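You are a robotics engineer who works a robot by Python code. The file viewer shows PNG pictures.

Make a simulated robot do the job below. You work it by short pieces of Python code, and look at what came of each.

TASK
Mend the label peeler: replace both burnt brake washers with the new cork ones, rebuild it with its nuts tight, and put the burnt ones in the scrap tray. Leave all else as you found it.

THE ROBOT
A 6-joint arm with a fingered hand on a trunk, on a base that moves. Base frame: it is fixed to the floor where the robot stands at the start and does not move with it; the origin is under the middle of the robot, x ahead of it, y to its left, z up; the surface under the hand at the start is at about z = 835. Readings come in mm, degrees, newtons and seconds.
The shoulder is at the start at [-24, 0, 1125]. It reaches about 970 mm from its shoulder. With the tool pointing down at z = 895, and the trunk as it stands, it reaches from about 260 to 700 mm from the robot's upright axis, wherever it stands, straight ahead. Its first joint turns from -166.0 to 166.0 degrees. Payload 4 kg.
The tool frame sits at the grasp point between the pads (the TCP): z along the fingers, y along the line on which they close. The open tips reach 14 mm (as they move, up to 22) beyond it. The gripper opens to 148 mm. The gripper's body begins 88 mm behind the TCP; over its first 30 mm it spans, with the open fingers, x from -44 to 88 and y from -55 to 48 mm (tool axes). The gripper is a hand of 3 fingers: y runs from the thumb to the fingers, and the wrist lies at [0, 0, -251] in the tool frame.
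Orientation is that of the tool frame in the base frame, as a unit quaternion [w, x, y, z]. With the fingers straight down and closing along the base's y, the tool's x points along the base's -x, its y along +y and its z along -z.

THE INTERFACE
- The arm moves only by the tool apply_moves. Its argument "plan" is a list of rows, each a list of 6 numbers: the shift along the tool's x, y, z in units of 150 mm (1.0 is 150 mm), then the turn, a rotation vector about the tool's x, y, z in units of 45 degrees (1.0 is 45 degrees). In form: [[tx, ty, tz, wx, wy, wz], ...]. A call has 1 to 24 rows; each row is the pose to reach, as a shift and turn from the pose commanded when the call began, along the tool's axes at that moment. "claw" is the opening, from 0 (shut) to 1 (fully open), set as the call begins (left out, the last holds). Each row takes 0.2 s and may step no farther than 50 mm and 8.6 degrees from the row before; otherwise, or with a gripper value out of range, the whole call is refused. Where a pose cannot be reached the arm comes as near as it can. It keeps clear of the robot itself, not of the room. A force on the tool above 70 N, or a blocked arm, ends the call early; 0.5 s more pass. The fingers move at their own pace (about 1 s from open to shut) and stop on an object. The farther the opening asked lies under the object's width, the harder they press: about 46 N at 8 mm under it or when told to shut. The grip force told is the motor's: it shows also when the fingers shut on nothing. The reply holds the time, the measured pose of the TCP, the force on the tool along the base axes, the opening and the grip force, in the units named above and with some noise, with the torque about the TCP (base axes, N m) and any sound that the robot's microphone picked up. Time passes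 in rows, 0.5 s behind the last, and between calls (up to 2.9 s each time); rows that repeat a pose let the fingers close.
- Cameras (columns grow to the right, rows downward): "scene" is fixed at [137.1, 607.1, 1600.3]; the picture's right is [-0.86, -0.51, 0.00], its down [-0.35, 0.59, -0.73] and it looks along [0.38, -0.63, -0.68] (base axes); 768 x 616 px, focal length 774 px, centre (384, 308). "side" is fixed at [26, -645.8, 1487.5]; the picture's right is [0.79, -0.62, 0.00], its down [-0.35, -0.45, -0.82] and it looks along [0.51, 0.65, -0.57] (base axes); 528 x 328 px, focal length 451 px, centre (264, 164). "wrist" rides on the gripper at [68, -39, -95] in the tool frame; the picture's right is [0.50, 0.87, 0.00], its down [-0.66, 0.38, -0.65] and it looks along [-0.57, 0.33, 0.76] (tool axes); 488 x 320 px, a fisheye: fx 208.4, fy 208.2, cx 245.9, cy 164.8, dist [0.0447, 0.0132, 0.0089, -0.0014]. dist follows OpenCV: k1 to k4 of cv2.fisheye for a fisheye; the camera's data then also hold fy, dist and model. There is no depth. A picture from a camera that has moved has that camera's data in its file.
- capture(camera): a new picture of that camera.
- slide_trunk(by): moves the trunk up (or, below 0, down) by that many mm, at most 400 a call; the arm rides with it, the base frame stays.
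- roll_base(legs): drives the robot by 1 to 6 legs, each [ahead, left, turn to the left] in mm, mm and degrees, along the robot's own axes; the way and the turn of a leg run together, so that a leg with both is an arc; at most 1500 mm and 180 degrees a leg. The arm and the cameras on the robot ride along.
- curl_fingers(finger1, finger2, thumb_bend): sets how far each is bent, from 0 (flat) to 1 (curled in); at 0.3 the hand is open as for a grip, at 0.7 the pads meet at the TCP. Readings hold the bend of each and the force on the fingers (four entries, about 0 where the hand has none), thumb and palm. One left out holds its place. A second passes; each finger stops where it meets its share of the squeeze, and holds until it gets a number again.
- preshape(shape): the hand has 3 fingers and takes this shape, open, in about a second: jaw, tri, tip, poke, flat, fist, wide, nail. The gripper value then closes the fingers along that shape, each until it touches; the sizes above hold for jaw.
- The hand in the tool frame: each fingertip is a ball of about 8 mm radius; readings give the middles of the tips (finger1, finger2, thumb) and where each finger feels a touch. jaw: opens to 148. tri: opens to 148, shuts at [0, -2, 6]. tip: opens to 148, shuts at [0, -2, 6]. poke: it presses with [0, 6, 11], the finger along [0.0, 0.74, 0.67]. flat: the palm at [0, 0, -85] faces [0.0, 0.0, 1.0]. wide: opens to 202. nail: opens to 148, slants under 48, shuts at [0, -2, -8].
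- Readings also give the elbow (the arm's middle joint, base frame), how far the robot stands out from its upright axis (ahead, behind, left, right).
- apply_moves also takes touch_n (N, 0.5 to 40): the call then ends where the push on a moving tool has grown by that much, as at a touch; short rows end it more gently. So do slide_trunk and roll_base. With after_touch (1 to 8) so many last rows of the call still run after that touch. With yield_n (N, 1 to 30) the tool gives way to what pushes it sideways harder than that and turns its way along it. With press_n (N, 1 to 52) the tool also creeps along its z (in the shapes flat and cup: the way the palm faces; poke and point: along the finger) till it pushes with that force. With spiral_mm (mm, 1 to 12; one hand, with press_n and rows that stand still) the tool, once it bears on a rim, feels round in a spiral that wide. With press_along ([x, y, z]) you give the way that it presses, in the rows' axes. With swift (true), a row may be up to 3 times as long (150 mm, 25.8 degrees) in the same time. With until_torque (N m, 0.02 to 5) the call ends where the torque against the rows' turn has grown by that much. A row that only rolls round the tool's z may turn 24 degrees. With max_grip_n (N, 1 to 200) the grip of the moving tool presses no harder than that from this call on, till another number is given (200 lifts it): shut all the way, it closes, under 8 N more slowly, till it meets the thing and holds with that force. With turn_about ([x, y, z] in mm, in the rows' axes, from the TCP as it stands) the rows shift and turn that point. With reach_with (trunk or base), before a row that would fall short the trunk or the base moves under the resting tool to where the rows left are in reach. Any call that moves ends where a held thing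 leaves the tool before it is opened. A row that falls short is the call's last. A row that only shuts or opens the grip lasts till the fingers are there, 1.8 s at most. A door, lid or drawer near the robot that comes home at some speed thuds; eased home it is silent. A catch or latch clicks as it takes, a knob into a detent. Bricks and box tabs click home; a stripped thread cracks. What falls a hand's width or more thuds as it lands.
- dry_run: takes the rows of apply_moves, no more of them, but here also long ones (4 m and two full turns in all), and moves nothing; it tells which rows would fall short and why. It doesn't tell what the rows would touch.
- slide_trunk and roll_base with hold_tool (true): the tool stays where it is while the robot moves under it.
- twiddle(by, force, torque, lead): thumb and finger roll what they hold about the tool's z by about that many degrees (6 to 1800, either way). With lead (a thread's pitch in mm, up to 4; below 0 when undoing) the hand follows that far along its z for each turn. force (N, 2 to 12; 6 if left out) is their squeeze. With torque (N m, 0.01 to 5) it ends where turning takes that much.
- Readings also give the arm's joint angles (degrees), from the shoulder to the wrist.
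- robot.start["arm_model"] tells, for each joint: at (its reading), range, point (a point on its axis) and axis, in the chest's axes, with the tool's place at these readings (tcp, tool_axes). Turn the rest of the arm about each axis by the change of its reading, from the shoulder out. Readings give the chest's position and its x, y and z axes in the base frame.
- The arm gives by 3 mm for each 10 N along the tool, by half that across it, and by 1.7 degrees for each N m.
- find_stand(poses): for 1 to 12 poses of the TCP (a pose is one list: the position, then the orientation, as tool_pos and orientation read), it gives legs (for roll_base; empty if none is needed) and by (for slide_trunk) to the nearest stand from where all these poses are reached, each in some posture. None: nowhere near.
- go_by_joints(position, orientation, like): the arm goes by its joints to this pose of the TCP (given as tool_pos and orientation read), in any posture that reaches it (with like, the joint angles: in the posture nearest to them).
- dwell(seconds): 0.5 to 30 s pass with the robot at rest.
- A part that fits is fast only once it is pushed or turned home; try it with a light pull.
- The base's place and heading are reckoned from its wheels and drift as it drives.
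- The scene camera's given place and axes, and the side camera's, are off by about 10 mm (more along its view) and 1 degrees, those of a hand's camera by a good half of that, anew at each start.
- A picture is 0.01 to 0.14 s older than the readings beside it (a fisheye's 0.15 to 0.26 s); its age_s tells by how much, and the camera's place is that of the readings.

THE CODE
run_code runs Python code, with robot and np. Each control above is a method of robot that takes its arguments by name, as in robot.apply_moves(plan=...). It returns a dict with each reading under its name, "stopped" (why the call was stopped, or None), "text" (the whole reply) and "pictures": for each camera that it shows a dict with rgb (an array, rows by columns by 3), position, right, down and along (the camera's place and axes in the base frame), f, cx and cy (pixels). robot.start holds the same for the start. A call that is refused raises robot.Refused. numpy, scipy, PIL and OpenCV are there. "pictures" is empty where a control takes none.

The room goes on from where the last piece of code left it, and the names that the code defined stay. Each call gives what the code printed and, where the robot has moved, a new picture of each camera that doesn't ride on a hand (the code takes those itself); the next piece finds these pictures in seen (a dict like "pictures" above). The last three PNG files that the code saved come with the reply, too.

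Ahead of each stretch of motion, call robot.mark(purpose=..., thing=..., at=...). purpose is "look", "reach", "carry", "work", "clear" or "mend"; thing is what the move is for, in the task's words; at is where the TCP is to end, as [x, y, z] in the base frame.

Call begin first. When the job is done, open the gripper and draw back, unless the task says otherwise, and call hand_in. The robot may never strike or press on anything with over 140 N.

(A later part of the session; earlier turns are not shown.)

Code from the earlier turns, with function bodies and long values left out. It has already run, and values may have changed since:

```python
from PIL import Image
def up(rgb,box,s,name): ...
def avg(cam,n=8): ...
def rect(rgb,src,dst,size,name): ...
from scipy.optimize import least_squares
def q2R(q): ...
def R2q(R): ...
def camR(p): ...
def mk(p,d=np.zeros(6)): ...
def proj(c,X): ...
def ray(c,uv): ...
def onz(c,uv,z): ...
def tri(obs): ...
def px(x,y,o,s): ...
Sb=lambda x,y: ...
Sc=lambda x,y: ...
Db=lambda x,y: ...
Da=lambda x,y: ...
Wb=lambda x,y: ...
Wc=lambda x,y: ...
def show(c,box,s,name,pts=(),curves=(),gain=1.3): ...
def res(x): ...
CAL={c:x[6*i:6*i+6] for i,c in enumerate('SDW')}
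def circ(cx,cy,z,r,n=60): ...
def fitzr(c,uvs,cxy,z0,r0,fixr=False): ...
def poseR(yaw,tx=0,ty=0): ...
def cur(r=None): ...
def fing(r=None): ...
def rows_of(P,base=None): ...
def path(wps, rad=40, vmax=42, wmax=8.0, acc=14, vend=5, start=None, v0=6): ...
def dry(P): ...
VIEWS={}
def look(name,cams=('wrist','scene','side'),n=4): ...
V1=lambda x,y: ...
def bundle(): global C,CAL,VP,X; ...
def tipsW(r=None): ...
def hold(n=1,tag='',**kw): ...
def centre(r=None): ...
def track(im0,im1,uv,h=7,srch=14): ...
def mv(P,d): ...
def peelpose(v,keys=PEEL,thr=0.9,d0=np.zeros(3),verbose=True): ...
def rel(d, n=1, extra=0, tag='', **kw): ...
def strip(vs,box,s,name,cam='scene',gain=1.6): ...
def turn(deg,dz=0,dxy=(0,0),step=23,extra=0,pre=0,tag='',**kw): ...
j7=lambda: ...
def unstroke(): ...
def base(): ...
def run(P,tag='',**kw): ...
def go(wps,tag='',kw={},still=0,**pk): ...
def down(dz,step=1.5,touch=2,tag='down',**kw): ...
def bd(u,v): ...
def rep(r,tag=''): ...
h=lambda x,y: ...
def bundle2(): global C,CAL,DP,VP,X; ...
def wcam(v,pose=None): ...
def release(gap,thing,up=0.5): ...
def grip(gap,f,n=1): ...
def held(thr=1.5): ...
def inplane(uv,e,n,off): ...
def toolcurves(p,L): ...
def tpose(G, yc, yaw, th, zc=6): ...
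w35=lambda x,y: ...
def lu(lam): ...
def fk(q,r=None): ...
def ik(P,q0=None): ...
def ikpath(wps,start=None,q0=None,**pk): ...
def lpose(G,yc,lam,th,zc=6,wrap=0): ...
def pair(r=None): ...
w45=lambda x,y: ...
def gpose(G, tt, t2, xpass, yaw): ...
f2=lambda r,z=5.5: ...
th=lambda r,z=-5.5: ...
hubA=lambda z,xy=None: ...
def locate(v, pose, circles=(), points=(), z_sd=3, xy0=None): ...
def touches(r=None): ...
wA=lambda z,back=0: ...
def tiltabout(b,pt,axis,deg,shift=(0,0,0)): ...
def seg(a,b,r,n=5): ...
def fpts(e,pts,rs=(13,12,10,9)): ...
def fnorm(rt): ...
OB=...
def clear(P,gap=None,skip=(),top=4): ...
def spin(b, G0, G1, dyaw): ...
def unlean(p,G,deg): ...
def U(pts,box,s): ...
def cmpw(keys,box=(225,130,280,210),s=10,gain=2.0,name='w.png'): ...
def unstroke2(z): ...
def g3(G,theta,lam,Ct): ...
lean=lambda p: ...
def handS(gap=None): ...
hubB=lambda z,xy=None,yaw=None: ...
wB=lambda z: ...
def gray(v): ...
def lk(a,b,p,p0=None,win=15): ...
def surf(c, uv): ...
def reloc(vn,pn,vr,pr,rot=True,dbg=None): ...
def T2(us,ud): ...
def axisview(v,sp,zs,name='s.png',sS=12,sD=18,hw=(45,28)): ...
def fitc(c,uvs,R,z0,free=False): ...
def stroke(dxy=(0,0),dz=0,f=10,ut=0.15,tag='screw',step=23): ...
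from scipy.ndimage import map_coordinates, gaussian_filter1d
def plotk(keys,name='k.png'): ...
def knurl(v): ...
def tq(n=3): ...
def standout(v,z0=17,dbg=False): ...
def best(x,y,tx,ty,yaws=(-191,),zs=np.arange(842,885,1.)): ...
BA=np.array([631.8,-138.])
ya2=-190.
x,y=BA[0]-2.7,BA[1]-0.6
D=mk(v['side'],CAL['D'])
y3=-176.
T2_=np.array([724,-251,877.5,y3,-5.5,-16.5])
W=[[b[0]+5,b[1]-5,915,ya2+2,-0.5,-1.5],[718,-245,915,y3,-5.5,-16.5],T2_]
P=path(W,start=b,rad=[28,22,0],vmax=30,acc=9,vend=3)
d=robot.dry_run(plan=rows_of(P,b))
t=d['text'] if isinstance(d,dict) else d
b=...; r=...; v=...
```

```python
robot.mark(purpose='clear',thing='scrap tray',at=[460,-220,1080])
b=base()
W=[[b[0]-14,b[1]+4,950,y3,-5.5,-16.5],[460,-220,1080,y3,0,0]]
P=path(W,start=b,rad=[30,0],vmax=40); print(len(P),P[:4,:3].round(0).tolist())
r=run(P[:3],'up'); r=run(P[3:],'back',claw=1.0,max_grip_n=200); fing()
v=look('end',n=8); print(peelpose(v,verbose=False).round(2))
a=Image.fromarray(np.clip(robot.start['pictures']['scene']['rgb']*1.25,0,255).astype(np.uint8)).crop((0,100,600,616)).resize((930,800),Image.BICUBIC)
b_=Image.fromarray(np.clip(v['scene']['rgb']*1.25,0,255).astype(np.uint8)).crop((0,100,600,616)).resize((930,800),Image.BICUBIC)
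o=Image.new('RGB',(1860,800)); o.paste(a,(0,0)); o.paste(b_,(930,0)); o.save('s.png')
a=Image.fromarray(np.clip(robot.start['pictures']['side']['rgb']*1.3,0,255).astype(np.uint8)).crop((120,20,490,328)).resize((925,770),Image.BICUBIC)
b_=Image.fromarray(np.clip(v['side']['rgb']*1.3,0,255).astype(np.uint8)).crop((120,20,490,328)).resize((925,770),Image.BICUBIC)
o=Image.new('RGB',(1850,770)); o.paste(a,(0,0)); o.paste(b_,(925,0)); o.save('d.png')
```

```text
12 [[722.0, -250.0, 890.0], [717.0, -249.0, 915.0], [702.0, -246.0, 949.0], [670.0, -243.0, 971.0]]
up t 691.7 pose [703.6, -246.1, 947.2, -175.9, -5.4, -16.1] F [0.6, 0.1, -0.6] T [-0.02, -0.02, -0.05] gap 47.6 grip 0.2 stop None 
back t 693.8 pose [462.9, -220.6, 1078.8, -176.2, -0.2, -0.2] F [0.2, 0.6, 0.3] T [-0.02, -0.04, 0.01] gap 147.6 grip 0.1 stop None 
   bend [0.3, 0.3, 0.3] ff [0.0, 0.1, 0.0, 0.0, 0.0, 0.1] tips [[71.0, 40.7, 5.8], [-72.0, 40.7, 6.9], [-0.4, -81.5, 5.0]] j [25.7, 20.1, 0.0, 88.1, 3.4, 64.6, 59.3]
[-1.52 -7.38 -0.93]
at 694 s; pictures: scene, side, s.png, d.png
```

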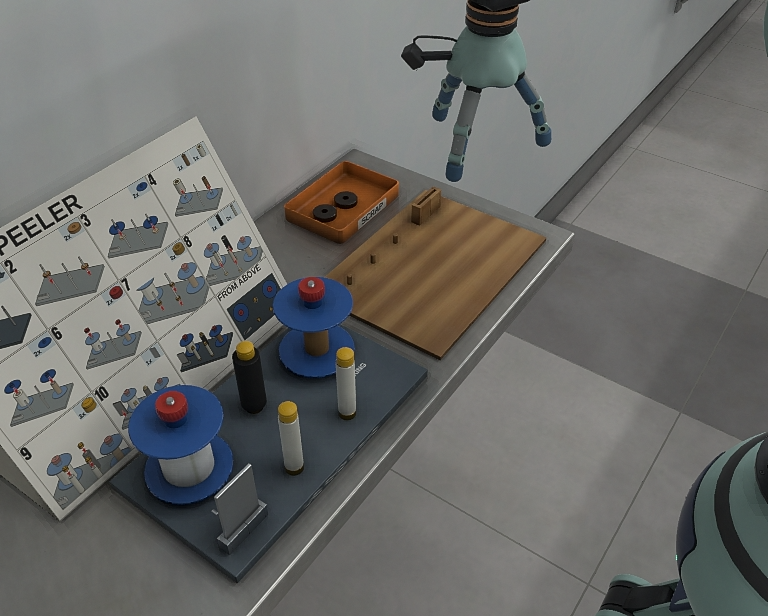

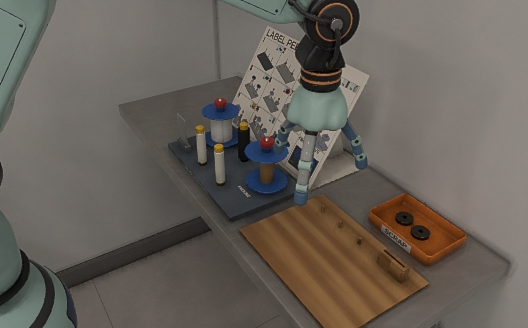

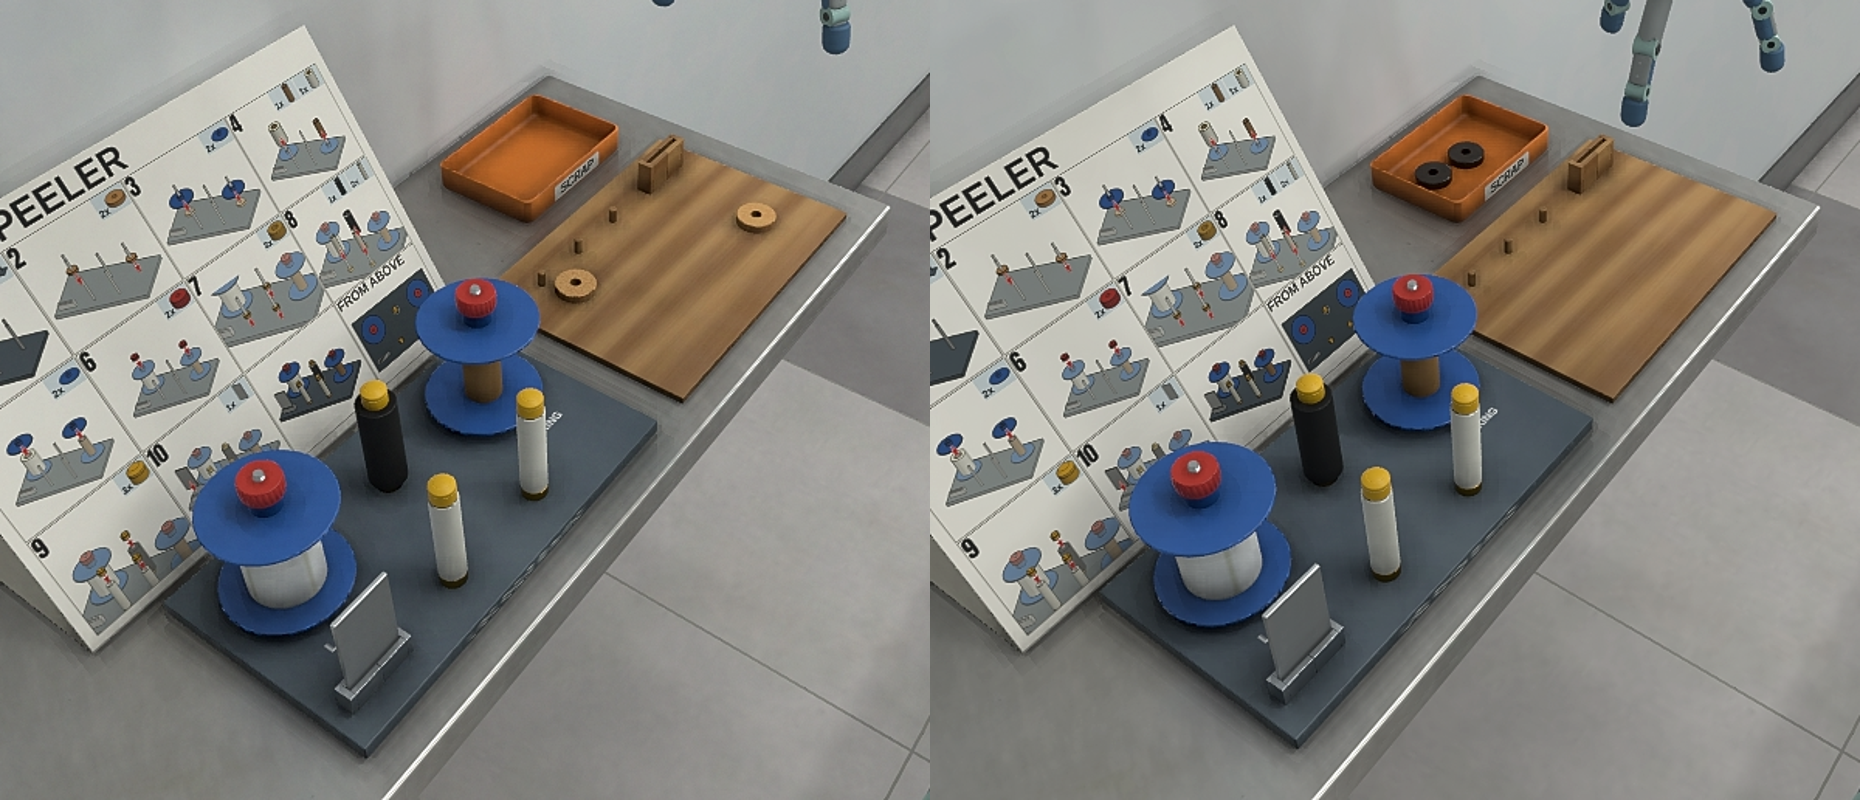

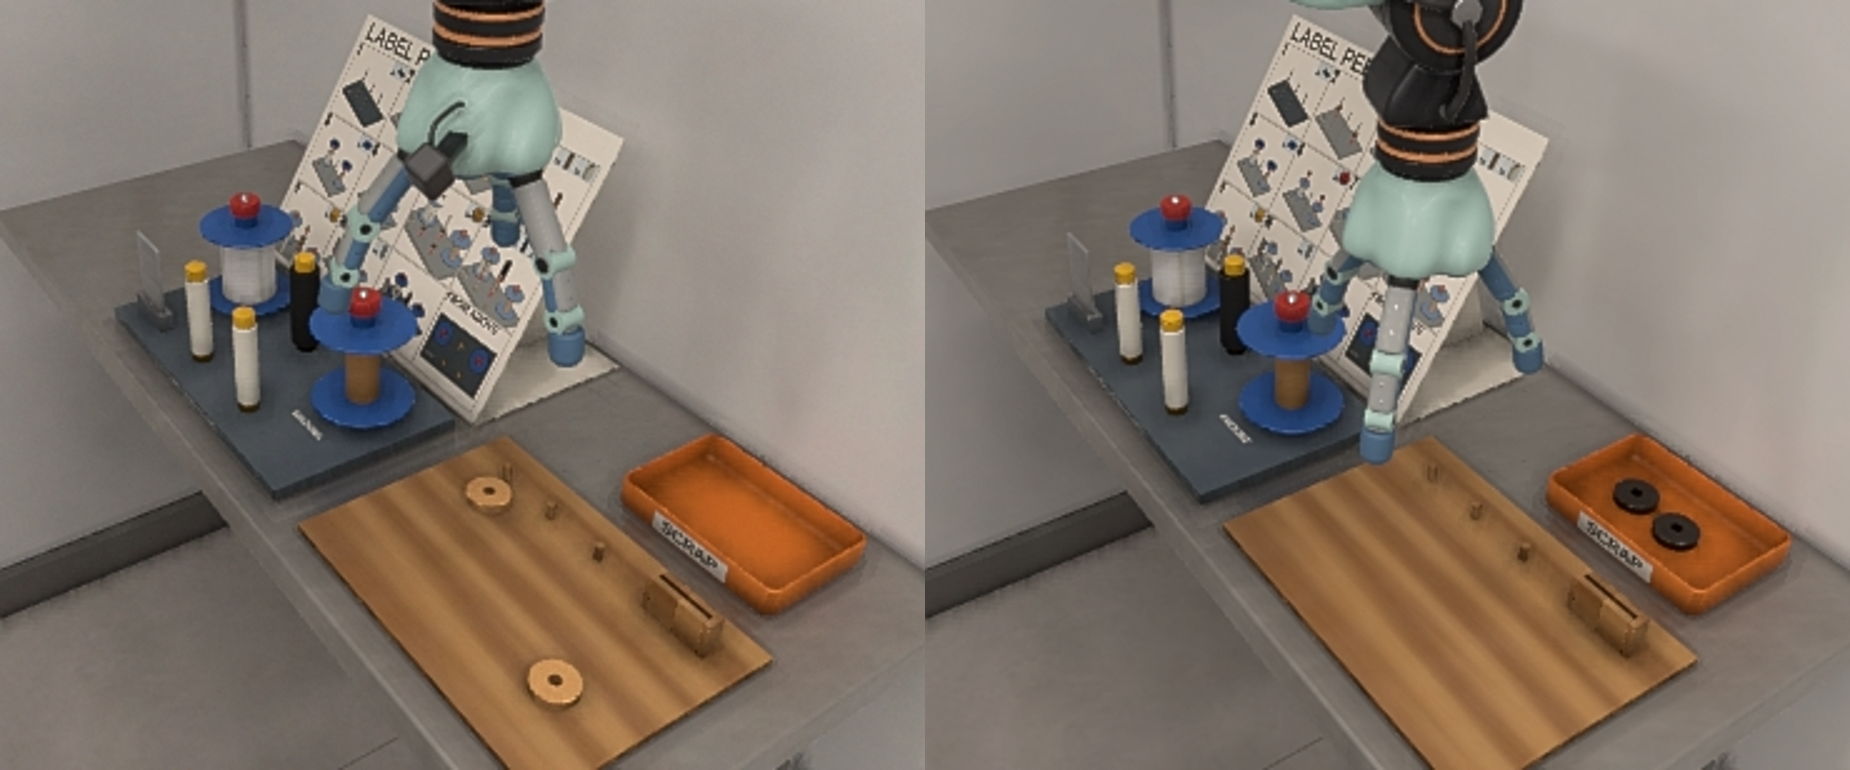

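```python
e=VIEWS['end']['scene']['rgb']
def shift(a,b,box):
    x0,y0,x1,y1=box; ga=a.astype(float); gb=b.astype(float); Y,Xx=np.mgrid[y0:y1,x0:x1].astype(float)
    A=np.stack([gaussian_filter1d(gaussian_filter1d(ga[...,k],.8,0),.8,1) for k in range(3)],-1)[y0:y1,x0:x1]
    Bf=[gaussian_filter1d(gaussian_filter1d(gb[...,k],.8,0),.8,1) for k in range(3)]
    def f(p): return np.concatenate([(p[2+k]*map_coordinates(Bf[k],[Y+p[1],Xx+p[0]],order=3)-A[...,k]).ravel() for k in range(3)])
    s=least_squares(f,[0.01,0.01,1,1,1],loss='soft_l1',f_scale=3); return s.x[:2].round(2),round(float(np.sqrt((s.fun**2).mean())),1)
for k in ('v19','v21','v22','c0','c1','c2'):
    if 'scene' in VIEWS[k]:
        a=VIEWS[k]['scene']['rgb']; print(k,VIEWS[k]['r']['clock'],'nutB',shift(a,e,(153,388,192,424)),'flangeB',shift(a,e,(135,436,215,458)),'roller',shift(a,e,(276,398,300,425)))
print(standout(VIEWS['j11']) if 'j11' in VIEWS else '')
a=show(mk(VIEWS['end']['scene'],CAL['S']),(120,375,245,510),6,None,gain=1.4); b_=show(mk(VIEWS['end']['scene'],CAL['S']),(262,265,367,385),6.75,None,gain=1.4)
o=Image.new('RGB',(a.width+b_.width,a.height)); o.paste(a,(0,0)); o.paste(b_,(a.width,0)); o.save('s.png')
```

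```text
v19 115.6 nutB (array([0.04, 0.12]), 2.1) flangeB (array([0.32, 0.32]), 2.8) roller (array([ 0.02, -0.03]), 2.2)
v21 124.3 nutB (array([0.05, 0.08]), 2.2) flangeB (array([0.27, 0.37]), 2.5) roller (array([0.01, 0.02]), 1.9)
v22 130.7 nutB (array([0.07, 0.1 ]), 2.2) flangeB (array([0.27, 0.36]), 2.6) roller (array([0.02, 0.  ]), 1.6)
c0 195.3 nutB (array([0.02, 0.11]), 2.2) flangeB (array([0.32, 0.37]), 2.5) roller (array([-0.01,  0.01]), 1.9)
c1 197.9 nutB (array([0.02, 0.11]), 2.2) flangeB (array([0.33, 0.38]), 2.7) roller (array([-0., -0.]), 2.0)
c2 199.7 nutB (array([0.01, 0.11]), 2.2) flangeB (array([0.32, 0.37]), 2.6) roller (array([-0.,  0.]), 2.0)
(array([ 1.05,  1.11, 15.55]), np.float64(4.811), np.float64(-0.0), np.float64(4.812))
at 694 s; pictures: s.png
```

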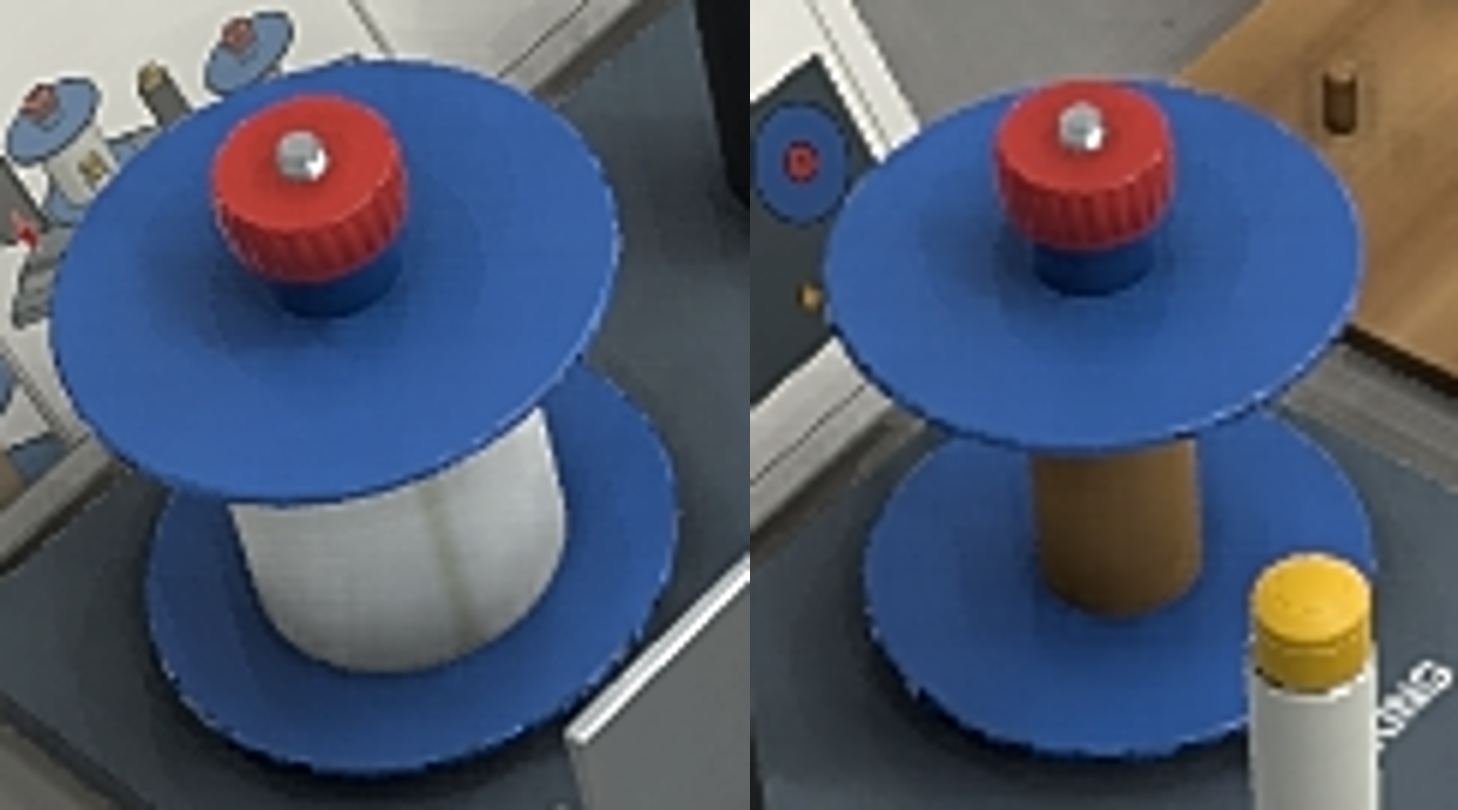

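Request:
hand_in()

```text
Handed in.
```

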